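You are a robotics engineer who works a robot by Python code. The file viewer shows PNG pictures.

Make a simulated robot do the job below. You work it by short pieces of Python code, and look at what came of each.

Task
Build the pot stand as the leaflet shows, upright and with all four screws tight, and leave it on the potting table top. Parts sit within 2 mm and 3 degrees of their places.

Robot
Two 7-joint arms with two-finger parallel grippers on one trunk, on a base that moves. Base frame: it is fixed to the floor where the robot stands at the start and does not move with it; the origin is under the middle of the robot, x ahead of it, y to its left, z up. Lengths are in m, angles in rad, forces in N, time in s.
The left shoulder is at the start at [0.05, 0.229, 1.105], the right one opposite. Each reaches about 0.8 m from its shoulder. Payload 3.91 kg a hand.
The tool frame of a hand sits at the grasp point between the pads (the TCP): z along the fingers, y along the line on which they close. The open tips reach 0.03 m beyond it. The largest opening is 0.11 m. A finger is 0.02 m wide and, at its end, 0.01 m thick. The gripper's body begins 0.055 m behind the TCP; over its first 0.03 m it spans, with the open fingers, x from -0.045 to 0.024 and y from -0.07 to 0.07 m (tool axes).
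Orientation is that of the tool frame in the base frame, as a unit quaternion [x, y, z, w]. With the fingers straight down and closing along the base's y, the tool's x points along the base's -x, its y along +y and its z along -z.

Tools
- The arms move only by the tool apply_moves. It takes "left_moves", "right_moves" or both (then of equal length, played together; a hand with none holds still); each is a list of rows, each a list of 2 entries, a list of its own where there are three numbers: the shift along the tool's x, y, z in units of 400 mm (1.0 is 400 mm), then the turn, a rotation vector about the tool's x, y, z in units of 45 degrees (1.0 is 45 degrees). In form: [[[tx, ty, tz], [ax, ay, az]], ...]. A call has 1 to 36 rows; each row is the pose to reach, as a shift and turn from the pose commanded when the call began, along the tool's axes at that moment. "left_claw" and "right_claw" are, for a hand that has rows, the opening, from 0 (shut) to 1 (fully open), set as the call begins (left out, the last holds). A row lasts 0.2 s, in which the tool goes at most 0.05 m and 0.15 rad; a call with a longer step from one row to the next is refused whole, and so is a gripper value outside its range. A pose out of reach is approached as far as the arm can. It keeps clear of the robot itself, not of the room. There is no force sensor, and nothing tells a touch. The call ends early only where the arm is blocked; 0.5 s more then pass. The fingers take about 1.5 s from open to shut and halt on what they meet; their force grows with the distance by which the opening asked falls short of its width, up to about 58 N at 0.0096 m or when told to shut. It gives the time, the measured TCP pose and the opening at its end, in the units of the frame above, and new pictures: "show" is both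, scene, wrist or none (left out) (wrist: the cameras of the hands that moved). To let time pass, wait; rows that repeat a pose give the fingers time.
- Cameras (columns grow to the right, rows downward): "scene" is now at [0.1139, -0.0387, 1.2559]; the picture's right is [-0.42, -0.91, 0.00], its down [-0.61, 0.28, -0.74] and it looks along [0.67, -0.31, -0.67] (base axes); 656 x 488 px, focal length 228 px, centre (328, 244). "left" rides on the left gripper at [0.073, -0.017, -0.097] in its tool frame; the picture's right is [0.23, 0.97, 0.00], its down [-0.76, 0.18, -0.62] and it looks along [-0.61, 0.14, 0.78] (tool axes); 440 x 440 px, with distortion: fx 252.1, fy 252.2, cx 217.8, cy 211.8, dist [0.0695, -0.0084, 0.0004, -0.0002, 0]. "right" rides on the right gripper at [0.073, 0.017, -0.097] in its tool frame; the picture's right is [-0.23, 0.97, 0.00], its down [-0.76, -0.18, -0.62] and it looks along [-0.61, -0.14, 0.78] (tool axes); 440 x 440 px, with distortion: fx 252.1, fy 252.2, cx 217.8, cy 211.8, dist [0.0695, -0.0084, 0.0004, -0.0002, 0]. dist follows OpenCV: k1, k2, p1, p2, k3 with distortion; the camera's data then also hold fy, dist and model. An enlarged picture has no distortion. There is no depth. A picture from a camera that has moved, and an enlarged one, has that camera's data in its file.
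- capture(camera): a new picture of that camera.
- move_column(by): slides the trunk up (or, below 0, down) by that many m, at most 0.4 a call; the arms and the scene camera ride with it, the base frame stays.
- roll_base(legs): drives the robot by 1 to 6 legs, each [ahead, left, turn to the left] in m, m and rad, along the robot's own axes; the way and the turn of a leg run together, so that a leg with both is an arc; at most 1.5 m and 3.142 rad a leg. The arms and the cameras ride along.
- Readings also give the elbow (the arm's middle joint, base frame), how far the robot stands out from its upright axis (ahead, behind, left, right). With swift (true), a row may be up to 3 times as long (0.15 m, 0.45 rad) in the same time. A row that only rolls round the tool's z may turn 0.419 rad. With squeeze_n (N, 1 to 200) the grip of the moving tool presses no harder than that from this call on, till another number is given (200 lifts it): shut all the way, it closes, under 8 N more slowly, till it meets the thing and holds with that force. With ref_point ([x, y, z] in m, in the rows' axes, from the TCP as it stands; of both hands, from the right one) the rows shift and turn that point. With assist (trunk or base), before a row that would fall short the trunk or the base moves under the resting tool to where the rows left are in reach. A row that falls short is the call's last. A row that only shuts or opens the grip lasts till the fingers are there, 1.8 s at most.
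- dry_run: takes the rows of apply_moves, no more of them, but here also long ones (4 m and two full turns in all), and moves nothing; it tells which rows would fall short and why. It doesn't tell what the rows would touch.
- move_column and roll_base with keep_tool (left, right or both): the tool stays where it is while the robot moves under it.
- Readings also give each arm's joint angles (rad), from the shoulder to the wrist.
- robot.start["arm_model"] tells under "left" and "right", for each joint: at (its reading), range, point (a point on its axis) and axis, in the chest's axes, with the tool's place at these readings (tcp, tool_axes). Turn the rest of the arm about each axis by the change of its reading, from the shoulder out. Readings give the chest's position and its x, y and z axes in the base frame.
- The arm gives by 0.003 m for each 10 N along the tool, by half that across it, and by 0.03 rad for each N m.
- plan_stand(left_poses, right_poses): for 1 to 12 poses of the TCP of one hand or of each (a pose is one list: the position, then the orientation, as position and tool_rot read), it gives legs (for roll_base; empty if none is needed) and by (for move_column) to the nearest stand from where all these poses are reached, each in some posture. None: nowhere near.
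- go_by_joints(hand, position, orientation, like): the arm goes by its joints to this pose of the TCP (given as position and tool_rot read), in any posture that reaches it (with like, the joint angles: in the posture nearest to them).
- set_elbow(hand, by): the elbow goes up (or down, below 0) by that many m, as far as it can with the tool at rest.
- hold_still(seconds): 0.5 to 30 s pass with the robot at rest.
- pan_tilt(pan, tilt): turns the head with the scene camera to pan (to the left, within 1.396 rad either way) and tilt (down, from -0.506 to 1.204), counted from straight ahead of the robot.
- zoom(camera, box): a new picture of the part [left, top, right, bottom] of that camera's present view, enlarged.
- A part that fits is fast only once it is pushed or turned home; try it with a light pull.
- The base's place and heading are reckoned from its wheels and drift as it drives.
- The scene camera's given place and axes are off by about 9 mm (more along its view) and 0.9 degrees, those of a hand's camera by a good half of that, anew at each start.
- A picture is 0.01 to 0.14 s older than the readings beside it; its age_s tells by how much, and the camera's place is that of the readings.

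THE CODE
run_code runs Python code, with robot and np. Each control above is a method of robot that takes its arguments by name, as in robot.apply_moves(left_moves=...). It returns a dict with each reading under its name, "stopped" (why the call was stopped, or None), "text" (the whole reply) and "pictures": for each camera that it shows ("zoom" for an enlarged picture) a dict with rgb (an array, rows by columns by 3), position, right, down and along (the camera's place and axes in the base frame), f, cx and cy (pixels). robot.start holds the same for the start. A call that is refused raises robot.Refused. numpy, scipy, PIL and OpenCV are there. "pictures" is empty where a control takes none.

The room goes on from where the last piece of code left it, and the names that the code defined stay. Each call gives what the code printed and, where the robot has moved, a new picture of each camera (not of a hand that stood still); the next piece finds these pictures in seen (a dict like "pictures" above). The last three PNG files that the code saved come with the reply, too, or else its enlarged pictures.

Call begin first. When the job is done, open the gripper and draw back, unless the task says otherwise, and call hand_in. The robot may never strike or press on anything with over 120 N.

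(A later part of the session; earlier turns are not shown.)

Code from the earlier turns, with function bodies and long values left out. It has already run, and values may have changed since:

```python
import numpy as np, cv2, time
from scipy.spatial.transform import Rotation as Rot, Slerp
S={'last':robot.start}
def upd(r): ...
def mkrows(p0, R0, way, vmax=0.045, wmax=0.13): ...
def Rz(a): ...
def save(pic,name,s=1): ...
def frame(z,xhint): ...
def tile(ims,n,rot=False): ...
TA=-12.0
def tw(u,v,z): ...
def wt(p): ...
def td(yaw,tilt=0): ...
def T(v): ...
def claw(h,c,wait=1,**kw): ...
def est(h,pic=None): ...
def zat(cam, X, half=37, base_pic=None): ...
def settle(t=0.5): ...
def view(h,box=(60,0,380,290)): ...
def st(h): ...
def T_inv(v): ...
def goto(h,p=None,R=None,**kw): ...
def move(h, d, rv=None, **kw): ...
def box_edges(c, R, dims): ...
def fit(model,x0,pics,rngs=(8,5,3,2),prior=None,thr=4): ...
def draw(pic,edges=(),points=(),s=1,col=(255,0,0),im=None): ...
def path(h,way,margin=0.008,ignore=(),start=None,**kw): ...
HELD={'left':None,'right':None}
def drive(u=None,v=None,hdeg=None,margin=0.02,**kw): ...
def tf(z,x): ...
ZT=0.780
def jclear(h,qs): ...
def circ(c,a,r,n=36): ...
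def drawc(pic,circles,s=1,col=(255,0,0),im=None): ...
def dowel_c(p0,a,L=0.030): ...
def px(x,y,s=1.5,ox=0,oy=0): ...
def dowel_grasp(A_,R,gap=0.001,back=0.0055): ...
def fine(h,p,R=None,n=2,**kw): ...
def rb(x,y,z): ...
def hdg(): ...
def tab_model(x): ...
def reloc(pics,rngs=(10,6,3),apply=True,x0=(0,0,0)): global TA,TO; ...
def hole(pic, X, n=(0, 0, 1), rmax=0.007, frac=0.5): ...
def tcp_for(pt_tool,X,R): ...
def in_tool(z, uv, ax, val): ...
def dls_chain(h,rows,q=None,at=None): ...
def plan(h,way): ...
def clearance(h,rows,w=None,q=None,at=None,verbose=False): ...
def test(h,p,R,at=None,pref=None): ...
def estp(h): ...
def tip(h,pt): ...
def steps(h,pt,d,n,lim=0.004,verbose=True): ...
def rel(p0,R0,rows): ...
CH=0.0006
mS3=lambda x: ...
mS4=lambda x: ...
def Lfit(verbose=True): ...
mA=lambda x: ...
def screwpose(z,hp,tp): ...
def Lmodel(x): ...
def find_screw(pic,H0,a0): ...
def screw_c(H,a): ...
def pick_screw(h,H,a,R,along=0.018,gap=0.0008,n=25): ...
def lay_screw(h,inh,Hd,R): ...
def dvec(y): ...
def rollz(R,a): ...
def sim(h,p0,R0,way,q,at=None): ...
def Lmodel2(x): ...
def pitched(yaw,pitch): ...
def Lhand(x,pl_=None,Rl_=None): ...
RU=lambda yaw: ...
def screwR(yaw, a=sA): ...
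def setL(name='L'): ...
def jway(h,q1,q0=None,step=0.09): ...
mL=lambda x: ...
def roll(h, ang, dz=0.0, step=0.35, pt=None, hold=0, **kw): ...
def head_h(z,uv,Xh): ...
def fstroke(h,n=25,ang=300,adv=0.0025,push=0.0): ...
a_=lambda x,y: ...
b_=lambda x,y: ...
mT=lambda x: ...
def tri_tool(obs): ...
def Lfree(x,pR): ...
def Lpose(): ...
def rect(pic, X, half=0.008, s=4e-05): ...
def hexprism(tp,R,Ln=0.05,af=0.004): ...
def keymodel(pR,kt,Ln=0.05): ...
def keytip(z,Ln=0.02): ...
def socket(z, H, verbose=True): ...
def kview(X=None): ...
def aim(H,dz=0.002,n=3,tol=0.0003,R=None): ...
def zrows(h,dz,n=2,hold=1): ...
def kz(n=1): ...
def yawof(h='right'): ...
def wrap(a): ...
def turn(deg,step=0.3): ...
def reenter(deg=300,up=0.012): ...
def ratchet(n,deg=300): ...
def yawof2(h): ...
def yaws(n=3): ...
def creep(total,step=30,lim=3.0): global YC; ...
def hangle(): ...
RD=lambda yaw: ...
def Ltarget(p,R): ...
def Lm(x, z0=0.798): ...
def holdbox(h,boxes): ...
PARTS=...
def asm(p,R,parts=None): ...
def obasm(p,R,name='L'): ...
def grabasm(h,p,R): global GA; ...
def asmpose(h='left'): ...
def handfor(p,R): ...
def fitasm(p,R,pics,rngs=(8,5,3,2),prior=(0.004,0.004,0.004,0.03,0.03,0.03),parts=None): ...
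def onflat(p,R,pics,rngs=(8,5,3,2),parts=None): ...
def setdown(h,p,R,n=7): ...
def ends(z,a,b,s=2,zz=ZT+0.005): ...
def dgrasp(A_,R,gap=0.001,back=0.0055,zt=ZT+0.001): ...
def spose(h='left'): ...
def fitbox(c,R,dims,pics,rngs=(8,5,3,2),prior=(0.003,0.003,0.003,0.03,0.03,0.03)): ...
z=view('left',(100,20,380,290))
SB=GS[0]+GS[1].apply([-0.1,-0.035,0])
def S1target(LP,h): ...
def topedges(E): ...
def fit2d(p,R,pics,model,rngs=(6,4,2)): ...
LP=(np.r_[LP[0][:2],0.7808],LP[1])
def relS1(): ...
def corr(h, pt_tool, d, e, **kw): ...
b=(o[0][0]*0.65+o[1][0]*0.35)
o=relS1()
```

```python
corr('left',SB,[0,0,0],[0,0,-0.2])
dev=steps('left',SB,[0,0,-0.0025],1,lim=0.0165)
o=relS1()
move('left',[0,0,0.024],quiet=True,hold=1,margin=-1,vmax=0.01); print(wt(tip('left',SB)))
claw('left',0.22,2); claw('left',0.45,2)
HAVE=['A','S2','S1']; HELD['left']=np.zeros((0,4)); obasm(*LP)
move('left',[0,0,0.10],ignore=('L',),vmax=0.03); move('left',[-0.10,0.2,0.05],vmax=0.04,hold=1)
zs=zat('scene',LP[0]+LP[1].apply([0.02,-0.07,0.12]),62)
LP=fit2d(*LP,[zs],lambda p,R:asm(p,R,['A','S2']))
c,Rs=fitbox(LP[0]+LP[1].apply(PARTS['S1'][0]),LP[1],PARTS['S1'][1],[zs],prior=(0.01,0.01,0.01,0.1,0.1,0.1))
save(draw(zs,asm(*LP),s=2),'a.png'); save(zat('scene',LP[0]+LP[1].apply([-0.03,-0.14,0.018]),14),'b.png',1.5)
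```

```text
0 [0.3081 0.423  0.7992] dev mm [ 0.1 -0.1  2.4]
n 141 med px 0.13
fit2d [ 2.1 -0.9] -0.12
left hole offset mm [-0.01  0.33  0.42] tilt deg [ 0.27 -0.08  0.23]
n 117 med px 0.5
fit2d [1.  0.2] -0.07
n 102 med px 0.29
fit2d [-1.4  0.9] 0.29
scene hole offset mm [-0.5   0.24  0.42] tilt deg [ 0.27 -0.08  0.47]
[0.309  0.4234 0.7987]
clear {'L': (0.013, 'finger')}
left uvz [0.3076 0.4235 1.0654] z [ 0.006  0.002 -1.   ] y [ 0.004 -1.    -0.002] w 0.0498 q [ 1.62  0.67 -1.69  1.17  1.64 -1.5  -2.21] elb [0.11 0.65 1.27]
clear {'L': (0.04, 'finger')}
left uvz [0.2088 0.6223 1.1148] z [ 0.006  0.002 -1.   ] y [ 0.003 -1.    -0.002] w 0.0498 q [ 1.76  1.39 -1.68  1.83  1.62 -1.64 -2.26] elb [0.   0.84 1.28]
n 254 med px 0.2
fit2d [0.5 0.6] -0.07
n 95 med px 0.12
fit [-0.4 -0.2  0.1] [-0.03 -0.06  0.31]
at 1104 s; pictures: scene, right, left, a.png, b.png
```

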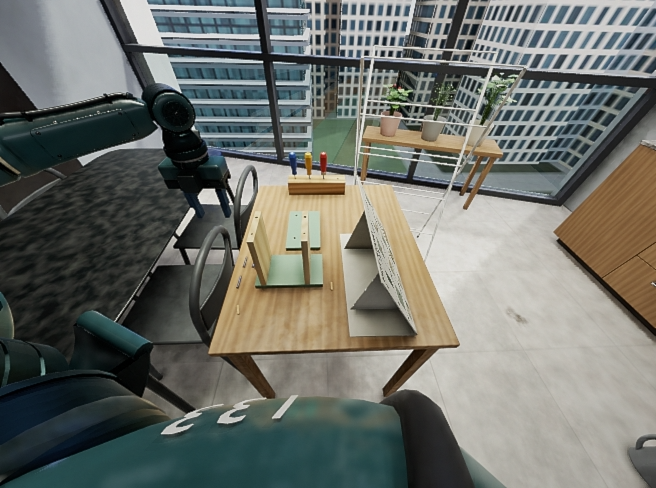

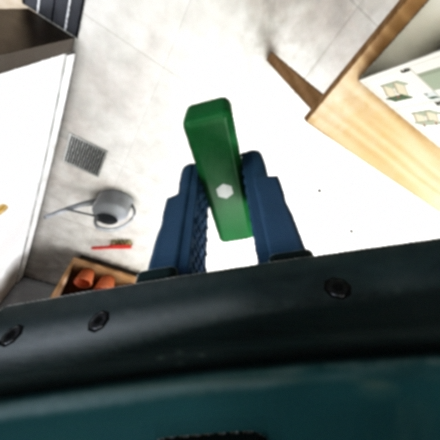

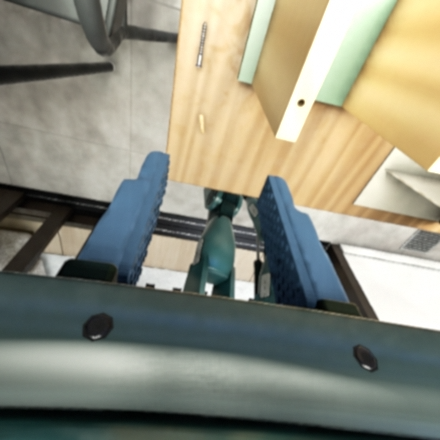

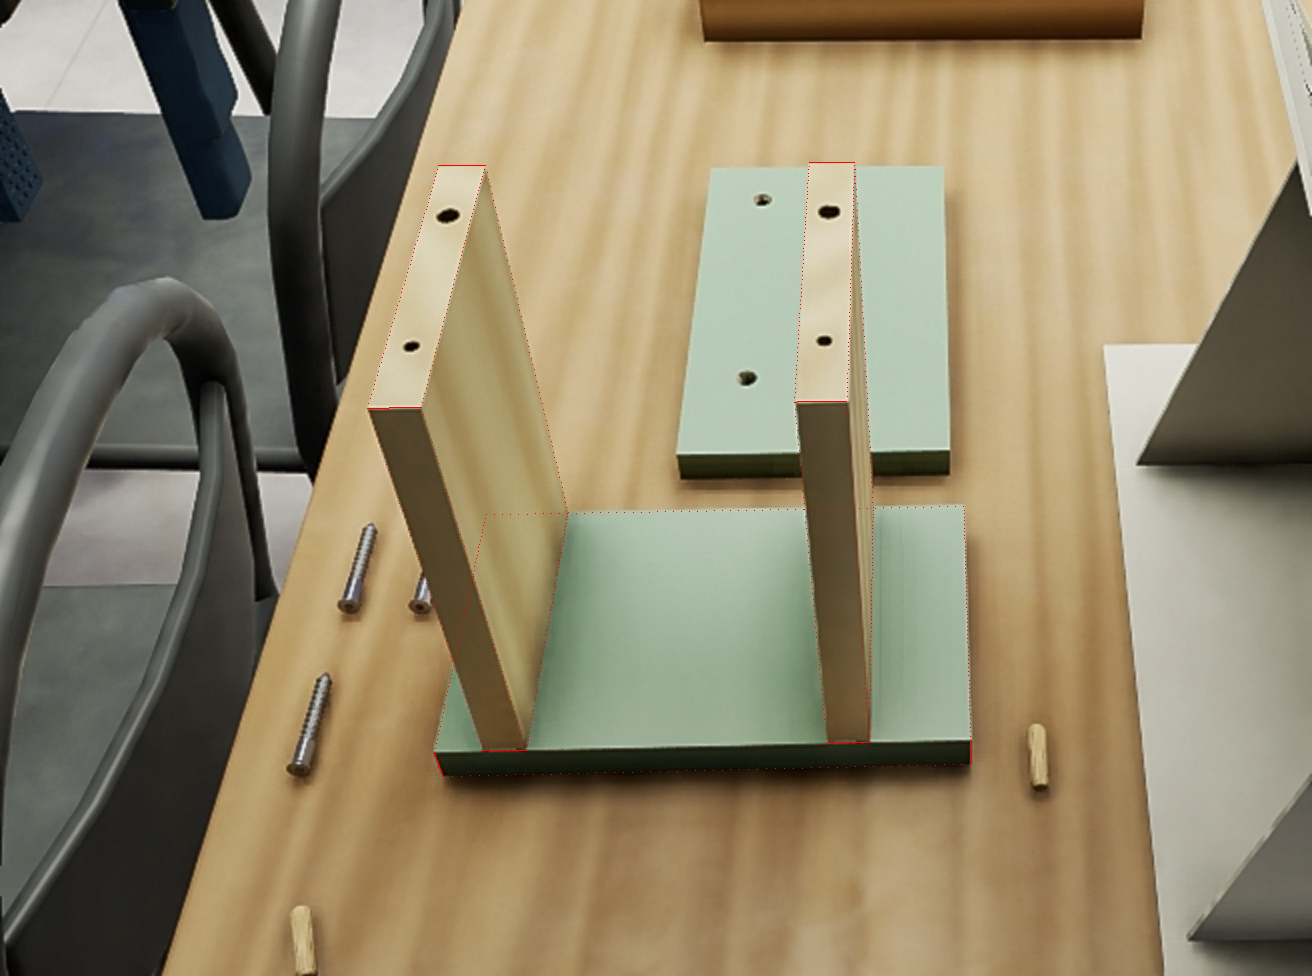

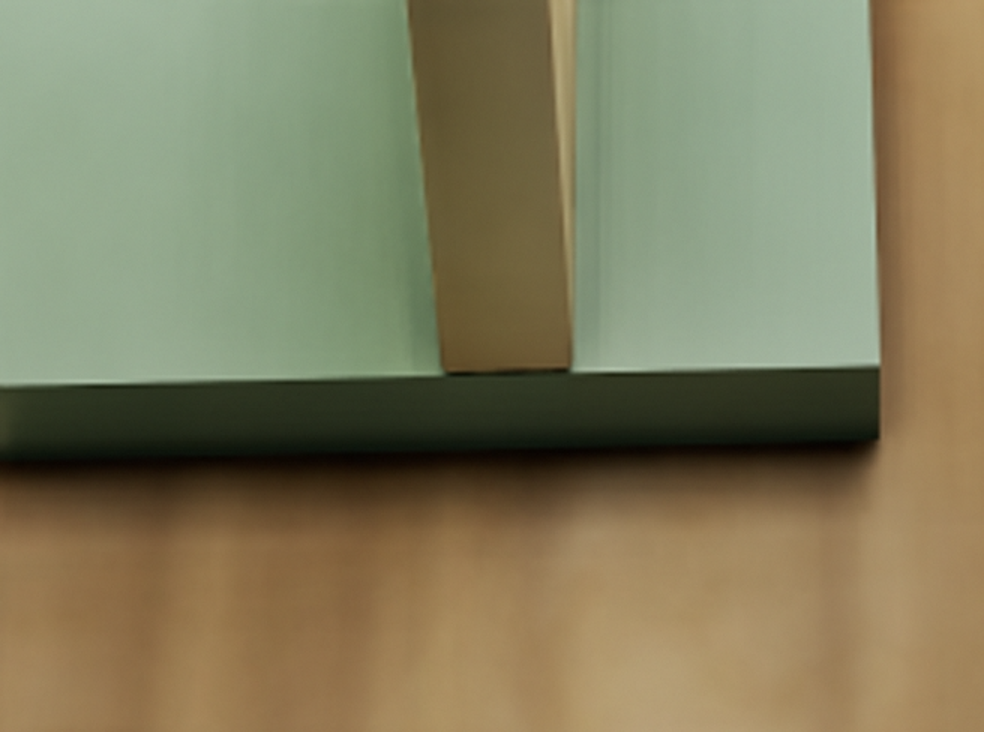

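```python
obasm(*LP)
yawL=np.degrees(np.arctan2(*T_inv(LP[1].apply([1,0,0]))[1::-1])); Rg=RD(yawL); pg=LP[0]+LP[1].apply([0.010,0,0.088])
p0,R0=est('left')
way=[(tw(0.13,0.60,1.06),td(180,-30)),(tw(0.12,0.57,0.95),td(180,-70)),(pg+T([-0.09,0,0.01]),Rg)]
qs=sim('left',p0,R0,way+[(pg,Rg)],np.array(S['last']['left_joint angles'])); plan('left',way+[(pg,Rg)])
path('left',way,vmax=0.04,hold=1); st('left')
z=view('left',(60,0,400,290)); LP=fit2d(*LP,[z],lambda p,R:asm(p,R,['A','S2'])); save(draw(z,asm(*LP),s=2),'a.png')
```

```text
start [ 1.76  1.39 -1.68  1.83  1.62 -1.64 -2.26] end [ 0.93  0.81 -2.17  1.49 -0.62 -1.62 -0.57] margin 0.00 min|q6| 1.28 maxstep 0.20 err 0.011 {'L': (0.013, 'finger'), 'table': (0.033, 'hand')}
  end q [ 0.93  0.81 -2.17  1.49 -0.62 -1.62 -0.57] min margin 0.0 elb [0.06 0.72 1.13]
left hand would fall short: row 5, 6, 7, 8, 9, 10 (row 5: joint 4 at its end (1 is at the shoulder); short by 0.008 m and 0.052 rad; another posture of the arm reaches the last pose; with assist the robot looks for a place from which the rows are in reach) {'L': (0.013, 'finger'), 'table': (0.033, 'hand')}
clear {'L': (0.028, 'finger'), 'table': (0.048, 'hand')}
Traceback (most recent call last):
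  File "code206", line 6, in <module>
    path('left',way,vmax=0.04,hold=1); st('left')
    ~~~~^^^^^^^^^^^^^^^^^^^^^^^^^^^^^
  File "code41", line 47, in path
    r=_path0(h,way,start=(p0,R0),**kw)
  File "code36", line 9, in path
    if 'every row is in reach' not in t: raise RuntimeError(t)
                                         ^^^^^^^^^^^^^^^^^^^^^
RuntimeError: left hand would fall short: row 5, 6, 7, 8, 9, 10 (row 5: joint 4 at its end (1 is at the shoulder); short by 0.008 m and 0.052 rad; another posture of the arm reaches the last pose; with assist the robot looks for a place from which the rows are in reach)
at 1104 s; pictures: scene
```

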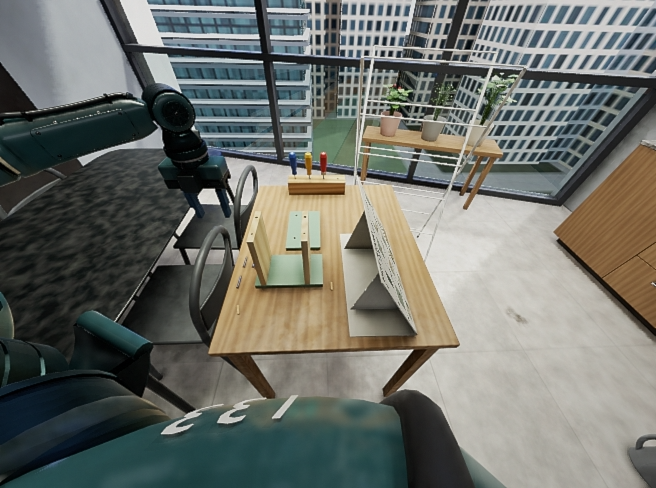

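```python
r=drive(hdeg=-5); r=drive(-0.42,0.52)
upd(robot.pan_tilt(pan=-0.05,tilt=0.75))
ims=reloc([zat('scene',tw(0.25,0.34,ZT),110)],rngs=(16,10,6,3))
zs=zat('scene',tw(0.26,0.49,0.9),62); LP=fit2d(tw(0.2367,0.564,0.7808),Rz(TA),[zs],lambda p,R:asm(p,R),(14,8,4,2)); obasm(*LP)
yawL=np.degrees(np.arctan2(*T_inv(LP[1].apply([1,0,0]))[1::-1])); Rg=RD(yawL); pg=LP[0]+LP[1].apply([0.010,0,0.088])
p0,R0=est('left'); st('left')
way=[(tw(0.10,0.68,1.06),td(190,-30)),(tw(0.12,0.59,0.95),td(180,-70)),(pg+T([-0.09,0,0.01]),Rg)]
qs=sim('left',p0,R0,way+[(pg,Rg)],np.array(S['last']['left_joint angles'])); plan('left',way+[(pg,Rg)]); save(draw(zs,asm(*LP),s=1.5),'a.png')
```

```text
base [-0.3389  0.4116  0.    ] -4.99 None
base [-0.4191  0.5235  0.    ] -4.99 None
n 170 med px 0.82
table shift [-0.0045 -0.0019 -0.0037]
n 354 med px 0.37
fit2d [2.3 1.6] 0.04
left uvz [0.022  0.9094 1.1146] z [ 0.002  0.002 -1.   ] y [ 0.352 -0.936 -0.001] w 0.0498 q [ 1.76  1.39 -1.68  1.83  1.62 -1.64 -2.26] elb [-0.25  1.04  1.28]
  start [ 1.76  1.39 -1.68  1.83  1.62 -1.64 -2.26] end [ 0.94 -0.03 -2.12  0.51 -0.54 -1.05 -0.6 ] margin 0.37 min|q6| 1.05 maxstep 0.14 err 0.000 {'L': (0.013, 'finger'), 'table': (0.033, 'hand')}
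  end q [ 0.94 -0.03 -2.12  0.51 -0.54 -1.05 -0.6 ] min margin 0.37 elb [-0.11  0.7   1.08]
every row is in reach {'L': (0.013, 'finger'), 'table': (0.033, 'hand')}
at 1109 s; pictures: scene, right, left, a.png
```

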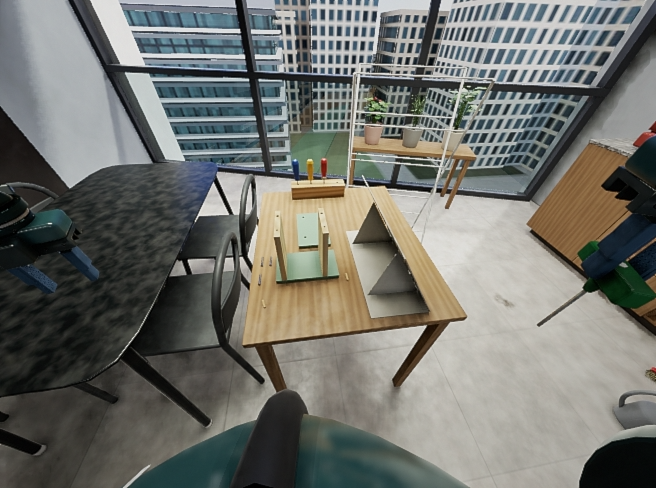

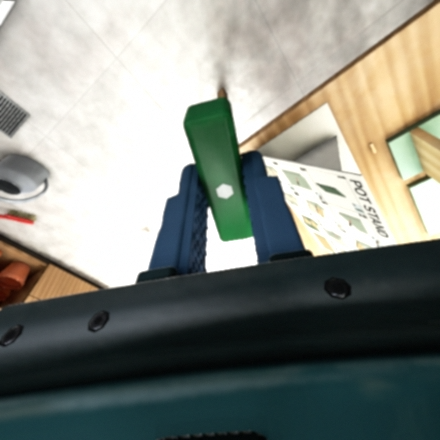

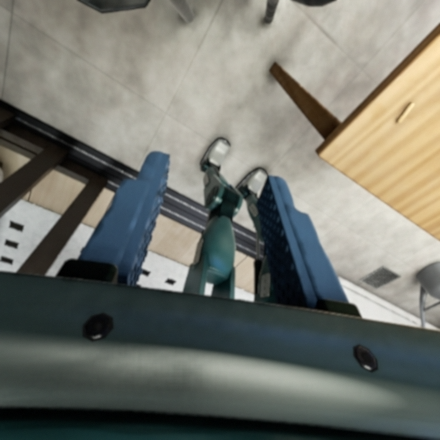

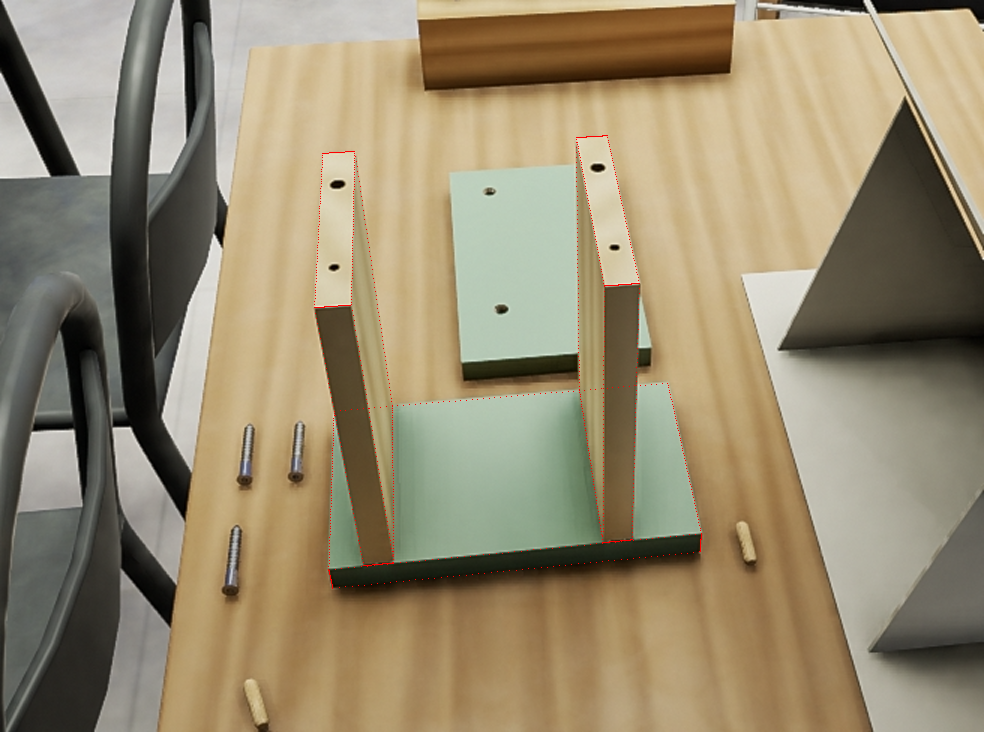

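```python
path('left',way,vmax=0.04,hold=1); st('left')
z=view('left',(60,0,400,290)); LP=fit2d(*LP,[z],lambda p,R:asm(p,R,['A','S2']))
yawL=np.degrees(np.arctan2(*T_inv(LP[1].apply([1,0,0]))[1::-1])); Rg=RD(yawL); pg=LP[0]+LP[1].apply([0.010,0,0.088])
goto('left',pg,Rg,ignore=('L',),vmax=0.02,hold=1); fine('left',pg,Rg,ignore=('L',))
claw('left',0.0,2,squeeze_n=200); settle(0.5); st('left')
grabasm('left',*LP)
move('left',[0,0,0.02],vmax=0.008,hold=1)
pa,Ra=asmpose(); zs=zat('scene',pa+Ra.apply([0.035,-0.07,0.11]),62); pa,Ra=fitasm(pa,Ra,[zs]); print(np.degrees((LP[1].inv()*Ra).as_rotvec()))
save(draw(zs,asm(pa,Ra),s=1.5),'a.png')
```

```text
clear {'L': (0.028, 'finger'), 'table': (0.048, 'hand')}
left uvz [0.1586 0.565  0.8807] z [ 1.     0.001 -0.   ] y [ 0.001 -1.     0.001] w 0.0498 q [ 1.    0.19 -2.12  1.15 -0.53 -1.43 -0.79] elb [-0.09  0.77  1.1 ]
left uvz [0.1586 0.565  0.8807] z [ 1.     0.001 -0.   ] y [ 0.001 -1.     0.001] w 0.0498 q [ 1.    0.19 -2.12  1.15 -0.53 -1.43 -0.79] elb [-0.09  0.77  1.1 ]
n 160 med px 0.24
fit2d [ 0.7 -0.2] -0.09
clear {'L': (0.013, 'finger'), 'table': (0.033, 'hand')}
left uvz [0.2509 0.5646 0.8684] z [1.    0.002 0.001] y [ 0.002 -1.    -0.001] w 0.0498 q [ 0.93 -0.04 -2.09  0.49 -0.57 -1.03 -0.61] elb [-0.11  0.7   1.08]
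left uvz [0.2495 0.5655 0.8691] z [ 1.    -0.007  0.   ] y [-0.007 -1.    -0.001] w 0.0498 q [ 0.94 -0.02 -2.09  0.53 -0.57 -1.04 -0.61] elb [-0.11  0.7   1.08]
left uvz [0.2495 0.5656 0.8689] z [ 1.    -0.006 -0.   ] y [-0.006 -1.    -0.002] w 0.0176 q [ 0.94 -0.02 -2.09  0.53 -0.57 -1.04 -0.61] elb [-0.11  0.7   1.08]
clear {'table': (0.043, 'hand')}
left uvz [0.2507 0.5666 0.8871] z [ 1.    -0.006 -0.005] y [-0.006 -1.    -0.006] w 0.0176 q [ 1.    0.06 -2.07  0.71 -0.54 -1.09 -0.7 ] elb [-0.09  0.73  1.1 ]
n 325 med px 0.3
fit [-0.9  1.3  1.2] [ 0.38 -0.38 -0.08]
[ 0.6381 -0.0833 -0.1373]
at 1119 s; pictures: scene, left, a.png
```

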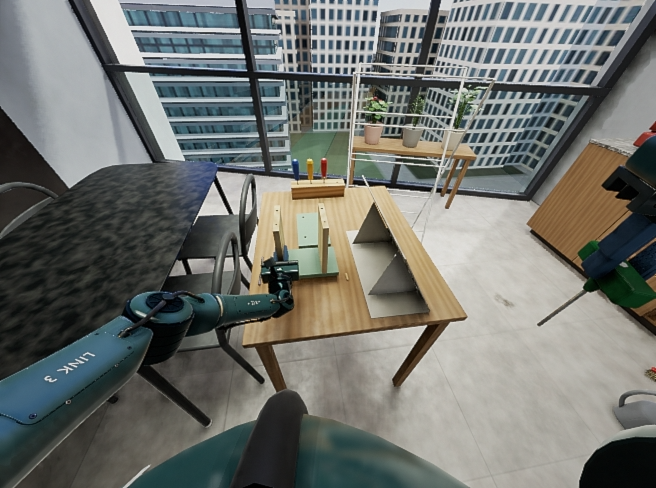

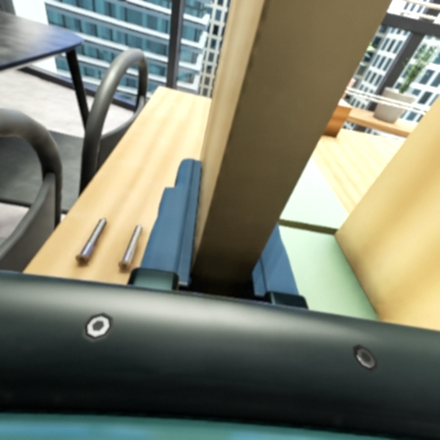

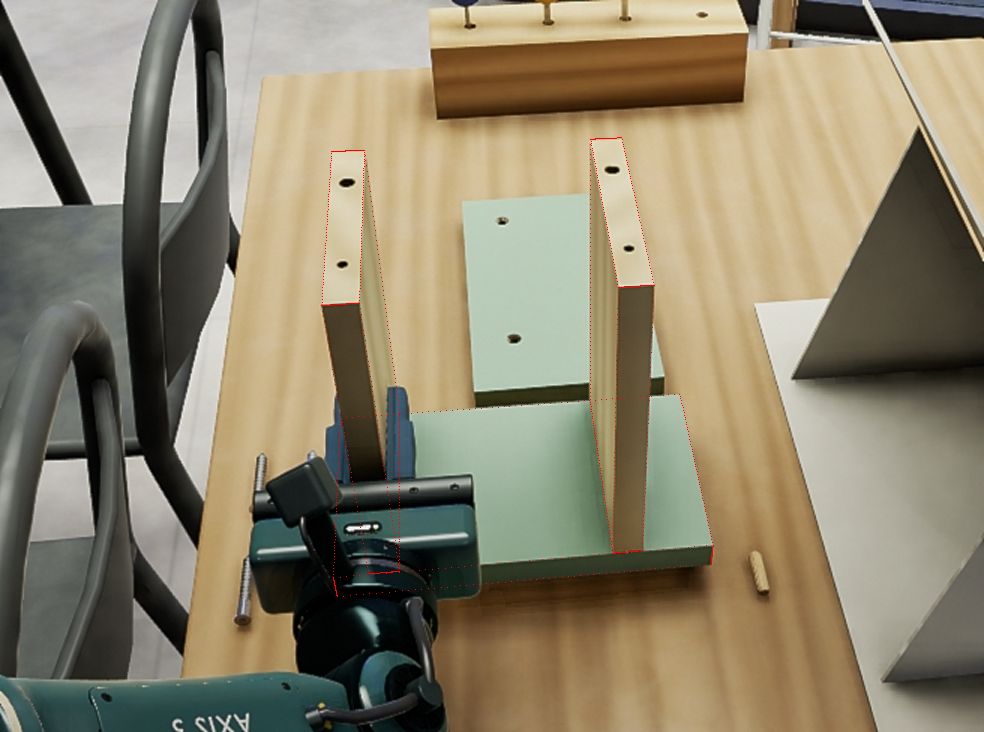

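```python
grabasm('left',pa,Ra)
UP=(tw(0.04,0.428,ZT+0.2188),tf([0,0,-1],dvec(-30)))
print(wt(UP[0]+UP[1].apply([0,-0.14,0])))
ph,Rh=handfor(UP[0]+[0,0,0.04],UP[1])
p0,R0=est('left'); P1=tw(0.16,0.54,1.0)
way=[(tw(0.22,0.56,0.96),RD(0)),(P1,RD(-8))]+[(P1,rollz(RD(-8),-a)) for a in (60,120,180)]+[(tw(0.09,0.46,0.98),RU(-25)),(ph,Rh)]
qs=sim('left',p0,R0,way,np.array(S['last']['left_joint angles'])); plan('left',way)
c=clearance('left',mkrows(p0,R0,way,0.015,0.1))
if min([v[0] for v in c.values()]+[1])>0.025 and abs(qs[-1][6])<2.8:
    path('left',way[:5],vmax=0.02,wmax=0.08,hold=1)
    pa,Ra=asmpose(); zs=zat('scene',pa+Ra.apply([0.035,-0.07,0.11]),70); pa,Ra=fitasm(pa,Ra,[zs],rngs=(12,6,3,2),parts=['A','S2'])
    fitbox(pa+Ra.apply(PARTS['S1'][0]),Ra,PARTS['S1'][1],[zs],prior=(0.01,0.01,0.01,0.1,0.1,0.1))
    save(draw(zs,asm(pa,Ra),s=2),'a.png')
```

```text
[0.11   0.5492 0.9988]
  start [ 1.    0.06 -2.07  0.71 -0.54 -1.09 -0.7 ] end [ 0.59  0.3  -1.48  1.59 -1.1  -0.91  1.81] margin 0.50 min|q6| 0.91 maxstep 0.10 err 0.000 {'chair': (0.048, 'held')}
  end q [ 0.59  0.3  -1.48  1.59 -1.1  -0.91  1.81] min margin 0.5 elb [-0.17  0.8   1.02]
every row is in reach {'chair': (0.048, 'held')}
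clear {'chair': (0.048, 'held')}
left uvz [0.1594 0.5412 1.0008] z [ 0.991 -0.137  0.004] y [ 0.137  0.99  -0.007] w 0.0176 q [ 0.7   0.42 -1.32  1.6  -0.86 -1.08  1.72] elb [-0.15  0.84  1.05]
n 238 med px 0.21
fit [-0.9  0.8  4. ] [-0.53 -0.48  0.16]
n 51 med px 0.63
fit [-10.3   3.3  -2.4] [-0.38 -2.74 -4.63]
at 1130 s; pictures: scene, left, a.png
```

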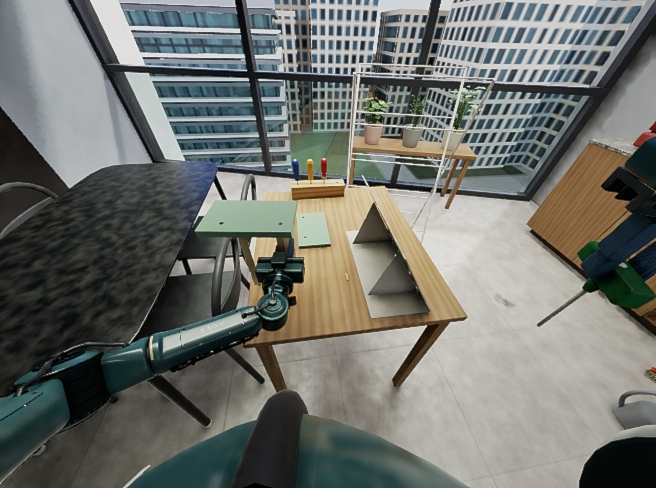

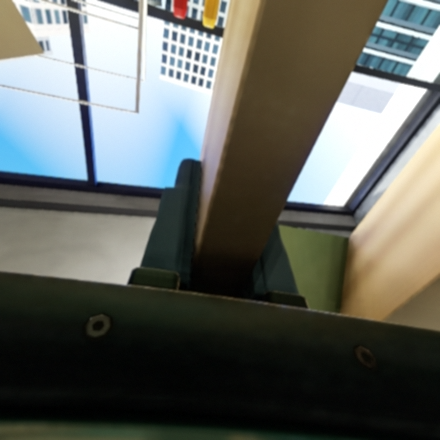

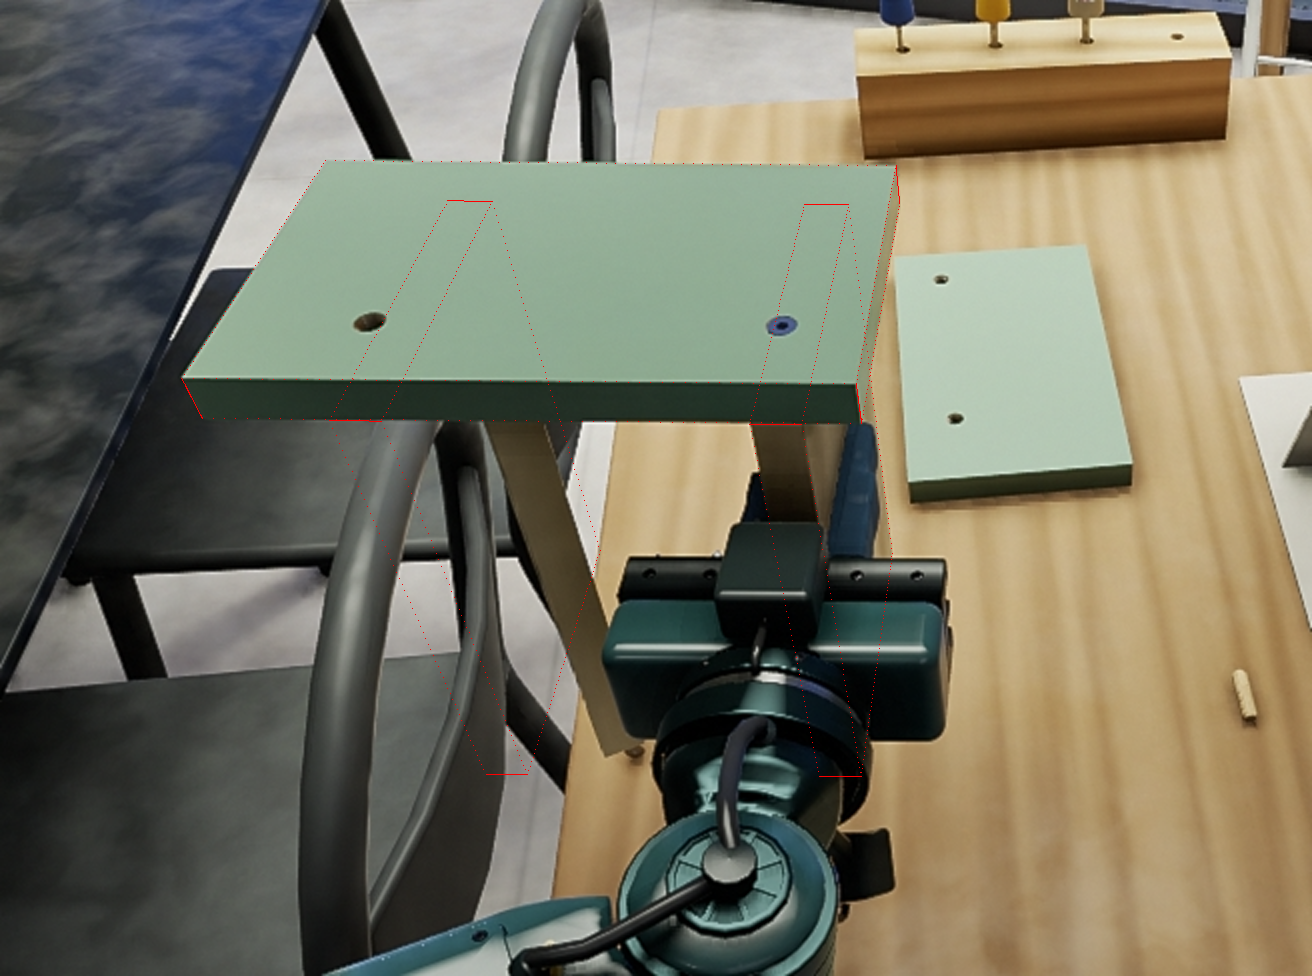

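```python
def S1edges(p,R,a,gap=0.0):
    D=p+R.apply([0.07,-0.14,0.118+gap]);R2=R*Rot.from_euler('z',a); return box_edges(D+R2.apply([-0.035,0,0]),R2,np.array(PARTS['S1'][1])-CH)
grabasm('left',pa,Ra)
ph,Rh=handfor(UP[0]+[0,0,0.03],UP[1])
path('left',[(tw(0.09,0.46,0.98),RU(-25)),(ph,Rh)],vmax=0.02,wmax=0.06,hold=1)
pa,Ra=asmpose(); zs=zat('scene',pa+Ra.apply([0.035,-0.07,0.11]),70); pa,Ra=fitasm(pa,Ra,[zs],rngs=(8,5,3,2),parts=['A','S2']); grabasm('left',pa,Ra)
save(draw(zs,asm(pa,Ra,['A','S2'])+S1edges(pa,Ra,-0.52),s=2),'a.png')
```

```text
left uvz [0.0499 0.4218 0.9395] z [ 0.865 -0.501 -0.011] y [0.501 0.865 0.006] w 0.0176 q [ 0.61  0.29 -1.52  1.55 -1.09 -0.92  1.84] elb [-0.17  0.8   1.02]
n 235 med px 0.07
fit [ 0.3 -0.6 -1.1] [-0.06  0.02  0.01]
at 1133 s; pictures: scene, left, a.png
```

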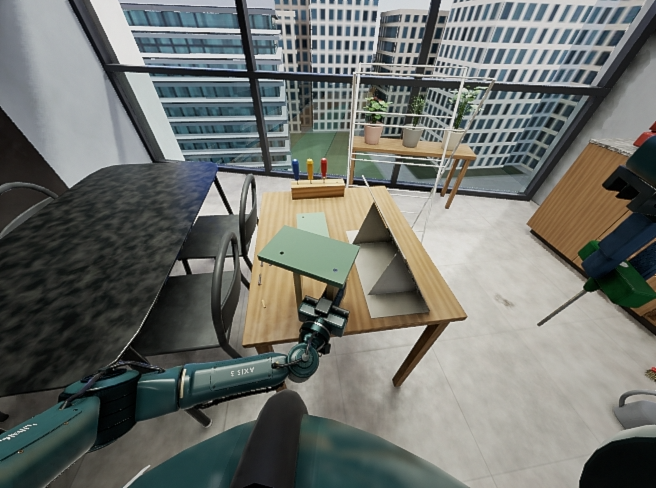

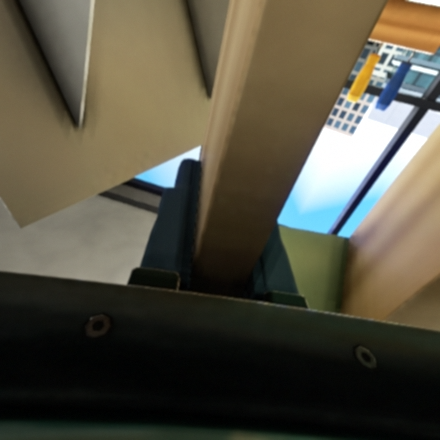

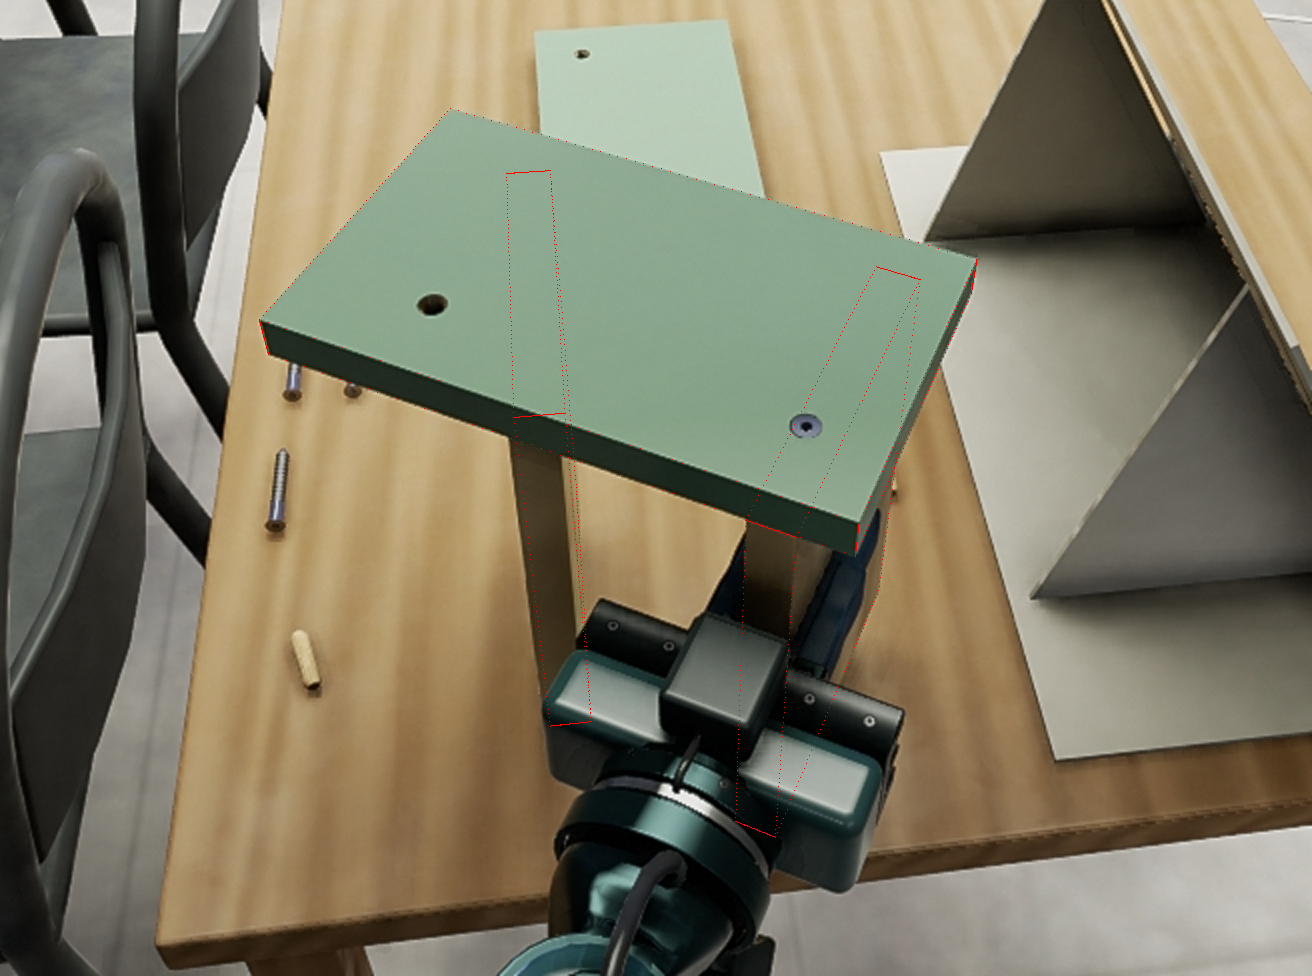

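```python
dev=setdown('left',*UP)
pa,Ra=asmpose(); print(wt(pa),np.degrees((UP[1].inv()*Ra).as_rotvec()))
if dev[2]>0.0015:
    move('left',[0,0,0.002],quiet=True,hold=1)
    claw('left',0.2,2); claw('left',0.4,2); HELD['left']=np.zeros((0,4))
    HAVE=['A','S2']; obasm(pa,Ra); HAVE=['A','S2','S1']
    p,R=est('left'); goto('left',p-R.apply([0,0,0.105]),ignore=('L',),vmax=0.025,hold=1)
    zs=zat('scene',pa+Ra.apply([0.035,-0.07,0.11]),70); z=view('left',(100,0,440,290))
    UP=fit2d(np.r_[pa[:2],0.9988],UP[1],[zs],lambda p,R:asm(p,R,['A','S2']))
    x=fit(lambda x:S1edges(*UP,x[0]),[-0.5],[zs,z],rngs=(10,5,3)); aS=x[0]; print(np.degrees(aS))
    save(tile([draw(zs,asm(*UP,['A','S2'])+S1edges(*UP,aS),s=1.5),draw(z,asm(*UP,['A','S2'])+S1edges(*UP,aS),s=1.5)],2),'a.png')
```

```text
left uvz [0.0488 0.423  0.914 ] z [ 0.866 -0.501 -0.008] y [0.501 0.866 0.002] w 0.0176 q [ 0.58  0.27 -1.53  1.46 -1.17 -0.91  1.93] elb [-0.17  0.79  1.02]
0 [0.0505 0.4248 0.9114] dev mm [ 1.3  2.  -0.4]
1 [0.0511 0.4239 0.9099] dev mm [2.  1.2 0.1]
2 [0.0505 0.4228 0.9092] dev mm [1.4 0.1 1.4]
3 [0.0503 0.4228 0.9091] dev mm [1.2 0.  3.2]
[0.0397 0.4278 0.9987] [0.1303 0.2132 0.0721]
clear {'L': (0.008, 'finger'), 'table': (0.055, 'hand')}
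left uvz [-0.0409  0.4763  0.9086] z [ 0.865 -0.501 -0.004] y [0.501 0.865 0.009] w 0.0435 q [ 0.44  0.46 -1.62  1.73 -1.29 -1.07  1.9 ] elb [-0.22  0.85  1.01]
n 246 med px 0.23
fit2d [1.  0.6] -0.12
n 87 med px 0.34
-28.421395945254325
at 1141 s; pictures: scene, left, a.png
```

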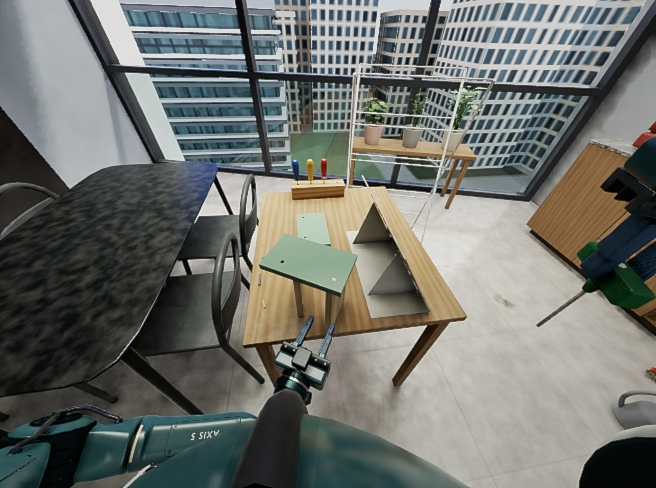

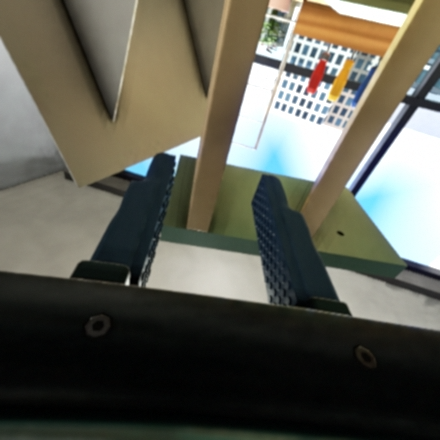

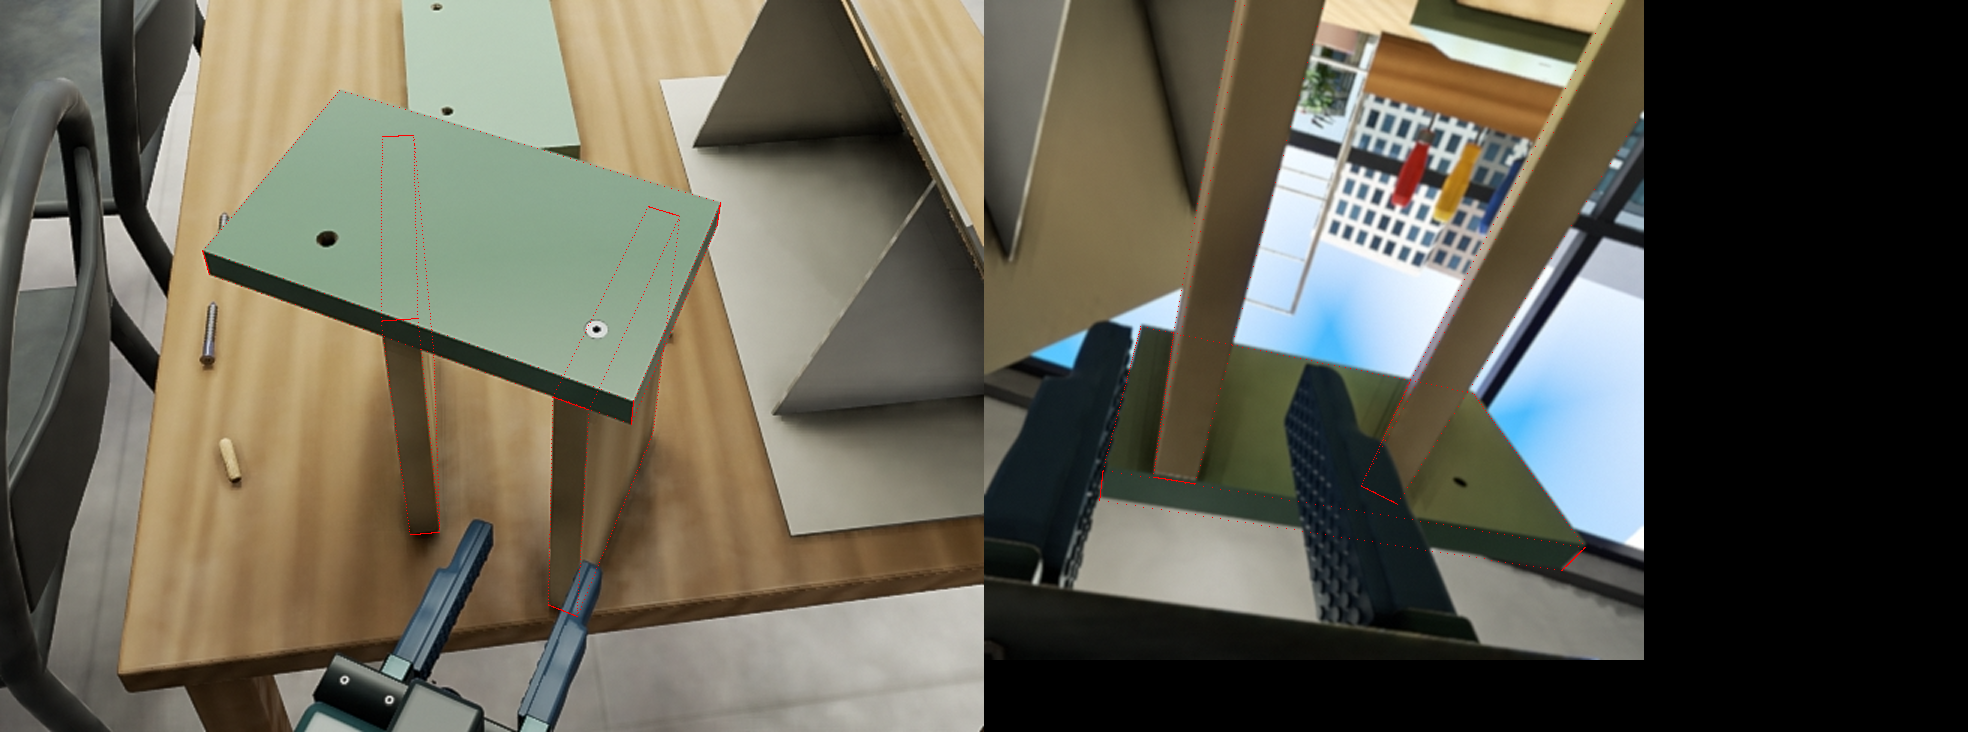

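```python
def S1grip(UP,a,depth,z=0.115):
    # TCP 'depth' inside the upper shelf's rear edge, z below A's outer face
    R2=UP[1]*Rot.from_euler('z',a); p=UP[0]+UP[1].apply([0.07,-0.14,z])+R2.apply([-0.1+depth,0,0]); return p,frame(R2.apply([1,0,0]),[0,0,-1])
HAVE=['A','S2']; obasm(*UP); HAVE=['A','S2','S1']
pg,Rg=S1grip(UP,aS,-0.009,0.085); print(wt(pg))
way=[(pg-Rg.apply([0,0,0.04]),Rg)]; plan('left',way+[(pg,Rg)])
path('left',way,vmax=0.02,wmax=0.08,hold=1)
z=view('left',(100,0,440,290)); x=fit(lambda x:S1edges(UP[0]+T([x[1],x[2],0]),UP[1],x[0]),[aS,0,0],[z],rngs=(8,5,3),prior=[0.005,0.001,0.001]); print(x,aS)
save(draw(z,asm(*UP,['A','S2'])+S1edges(*UP,aS),s=2),'a.png')
```

```text
[0.0625 0.5176 0.9138]
  end q [ 0.44  0.27 -1.38  1.49 -1.14 -1.3   1.82] min margin 0.63 elb [-0.21  0.8   1.  ]
every row is in reach {'L': (0.013, 'finger'), 'table': (0.044, 'hand')}
clear {'L': (0.013, 'finger')}
left uvz [0.0226 0.5189 0.9126] z [ 1.    -0.025  0.001] y [0.025 1.    0.003] w 0.0435 q [ 0.38  0.3  -1.42  1.58 -1.18 -1.38  1.78] elb [-0.23  0.81  0.99]
n 56 med px 0.16
[-0.4962 -0.0006 -0.    ] -0.49604693725765403
at 1143 s; pictures: scene, left, a.png
```

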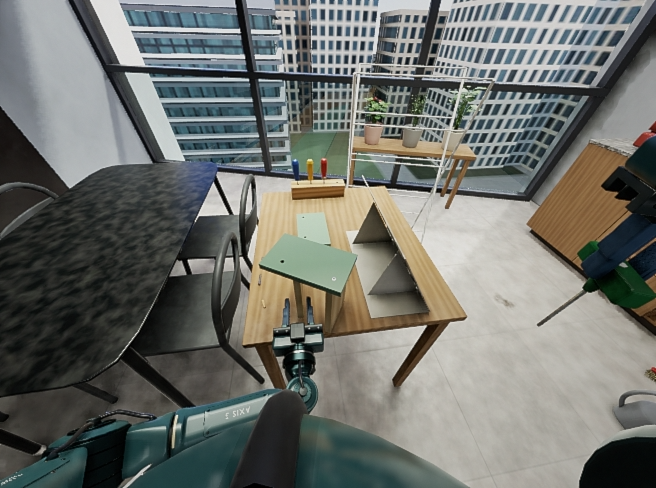

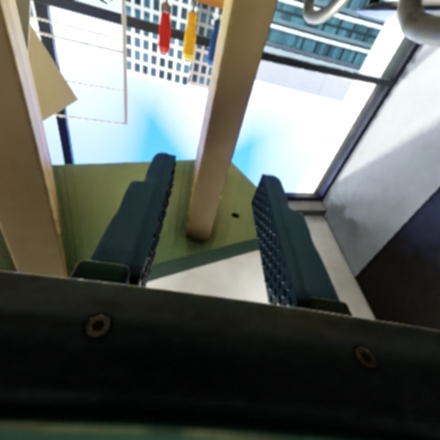

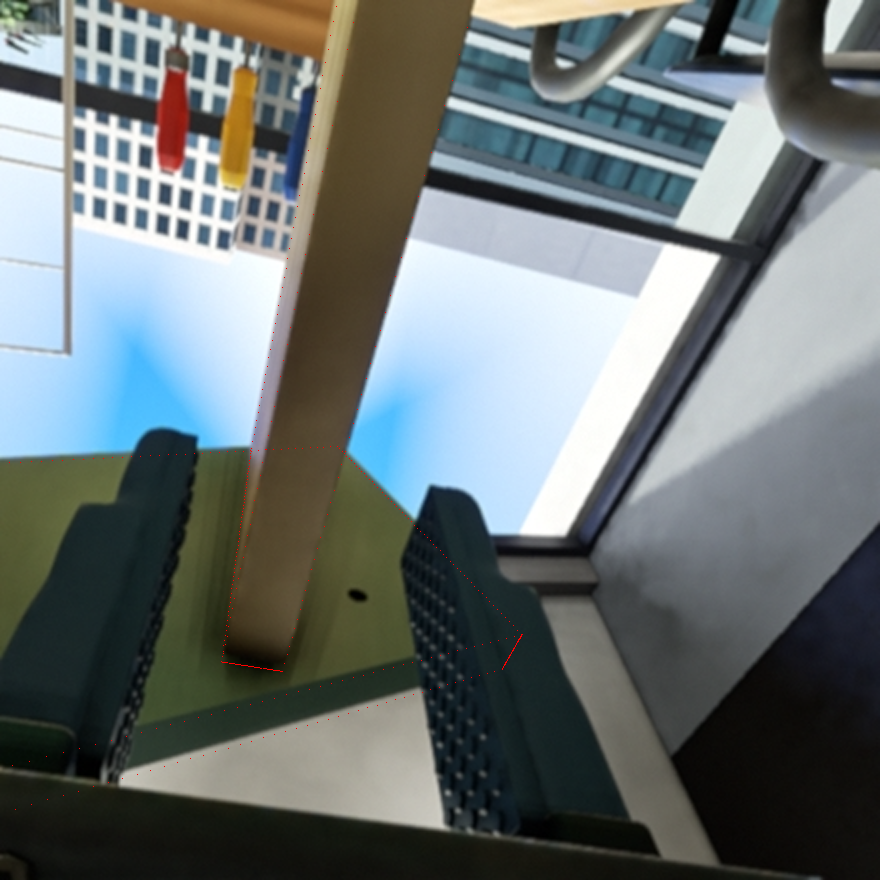

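```python
goto('left',pg,Rg,vmax=0.015,hold=1,quiet=True); fine('left',pg,Rg)
claw('left',0.22,2); claw('left',0.0,2,squeeze_n=200); settle(0.5); st('left')
way=[S1grip(UP,a,-0.009,0.085) for a in np.linspace(aS,-0.035,10)[1:]]
path('left',way,start=(pg,Rg),vmax=0.008,wmax=0.04,hold=1)
def measS1():
    global UP
    zs=zat('scene',UP[0]+UP[1].apply([0.035,-0.07,0.09]),62)
    UP=fit2d(*UP,[zs],lambda p,R:asm(p,R,['A']),(12,6,3,2))
    p,R=estp('left'); a_h=np.degrees((UP[1].inv()*R).apply([0,0,1])[1]); 
    z=view('left',(100,0,440,290)); a=fit(lambda x:S1edges(*UP,x[0]),[np.radians(a_h)],[zs],rngs=(6,4,2))[0]
    print('U at',wt(UP[0]),'hand angle',round(a_h,2),'shelf angle',round(np.degrees(a),2))
    save(tile([draw(zs,asm(*UP,['A','S2'])+S1edges(*UP,a),s=1.5),draw(z,asm(*UP,['A','S2'])+S1edges(*UP,a),s=1.5)],2),'a.png'); return a
aS=measS1()
```

```text
left uvz [0.0634 0.5172 0.9125] z [ 1.    -0.025  0.002] y [0.025 1.    0.002] w 0.0435 q [ 0.45  0.28 -1.39  1.49 -1.13 -1.31  1.81] elb [-0.21  0.8   1.  ]
left uvz [0.0622 0.5178 0.9123] z [ 1.    -0.028  0.001] y [0.028 1.    0.002] w 0.0174 q [ 0.45  0.28 -1.39  1.49 -1.13 -1.31  1.81] elb [-0.21  0.8   1.  ]
clear {'L': (0.025, 'hand'), 'table': (0.033, 'hand')}
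left uvz [0.0743 0.566  0.9127] z [ 0.886 -0.464  0.   ] y [0.464 0.886 0.   ] w 0.0173 q [ 0.58  0.64 -1.51  1.62 -1.29 -0.87  2.17] elb [-0.19  0.9   1.05]
n 199 med px 0.13
fit2d [-4.6  8.9] -3.31
n 56 med px 0.3
U at [0.036  0.4373 0.9988] hand angle -5.76 shelf angle -6.19
at 1152 s; pictures: scene, left, a.png
```

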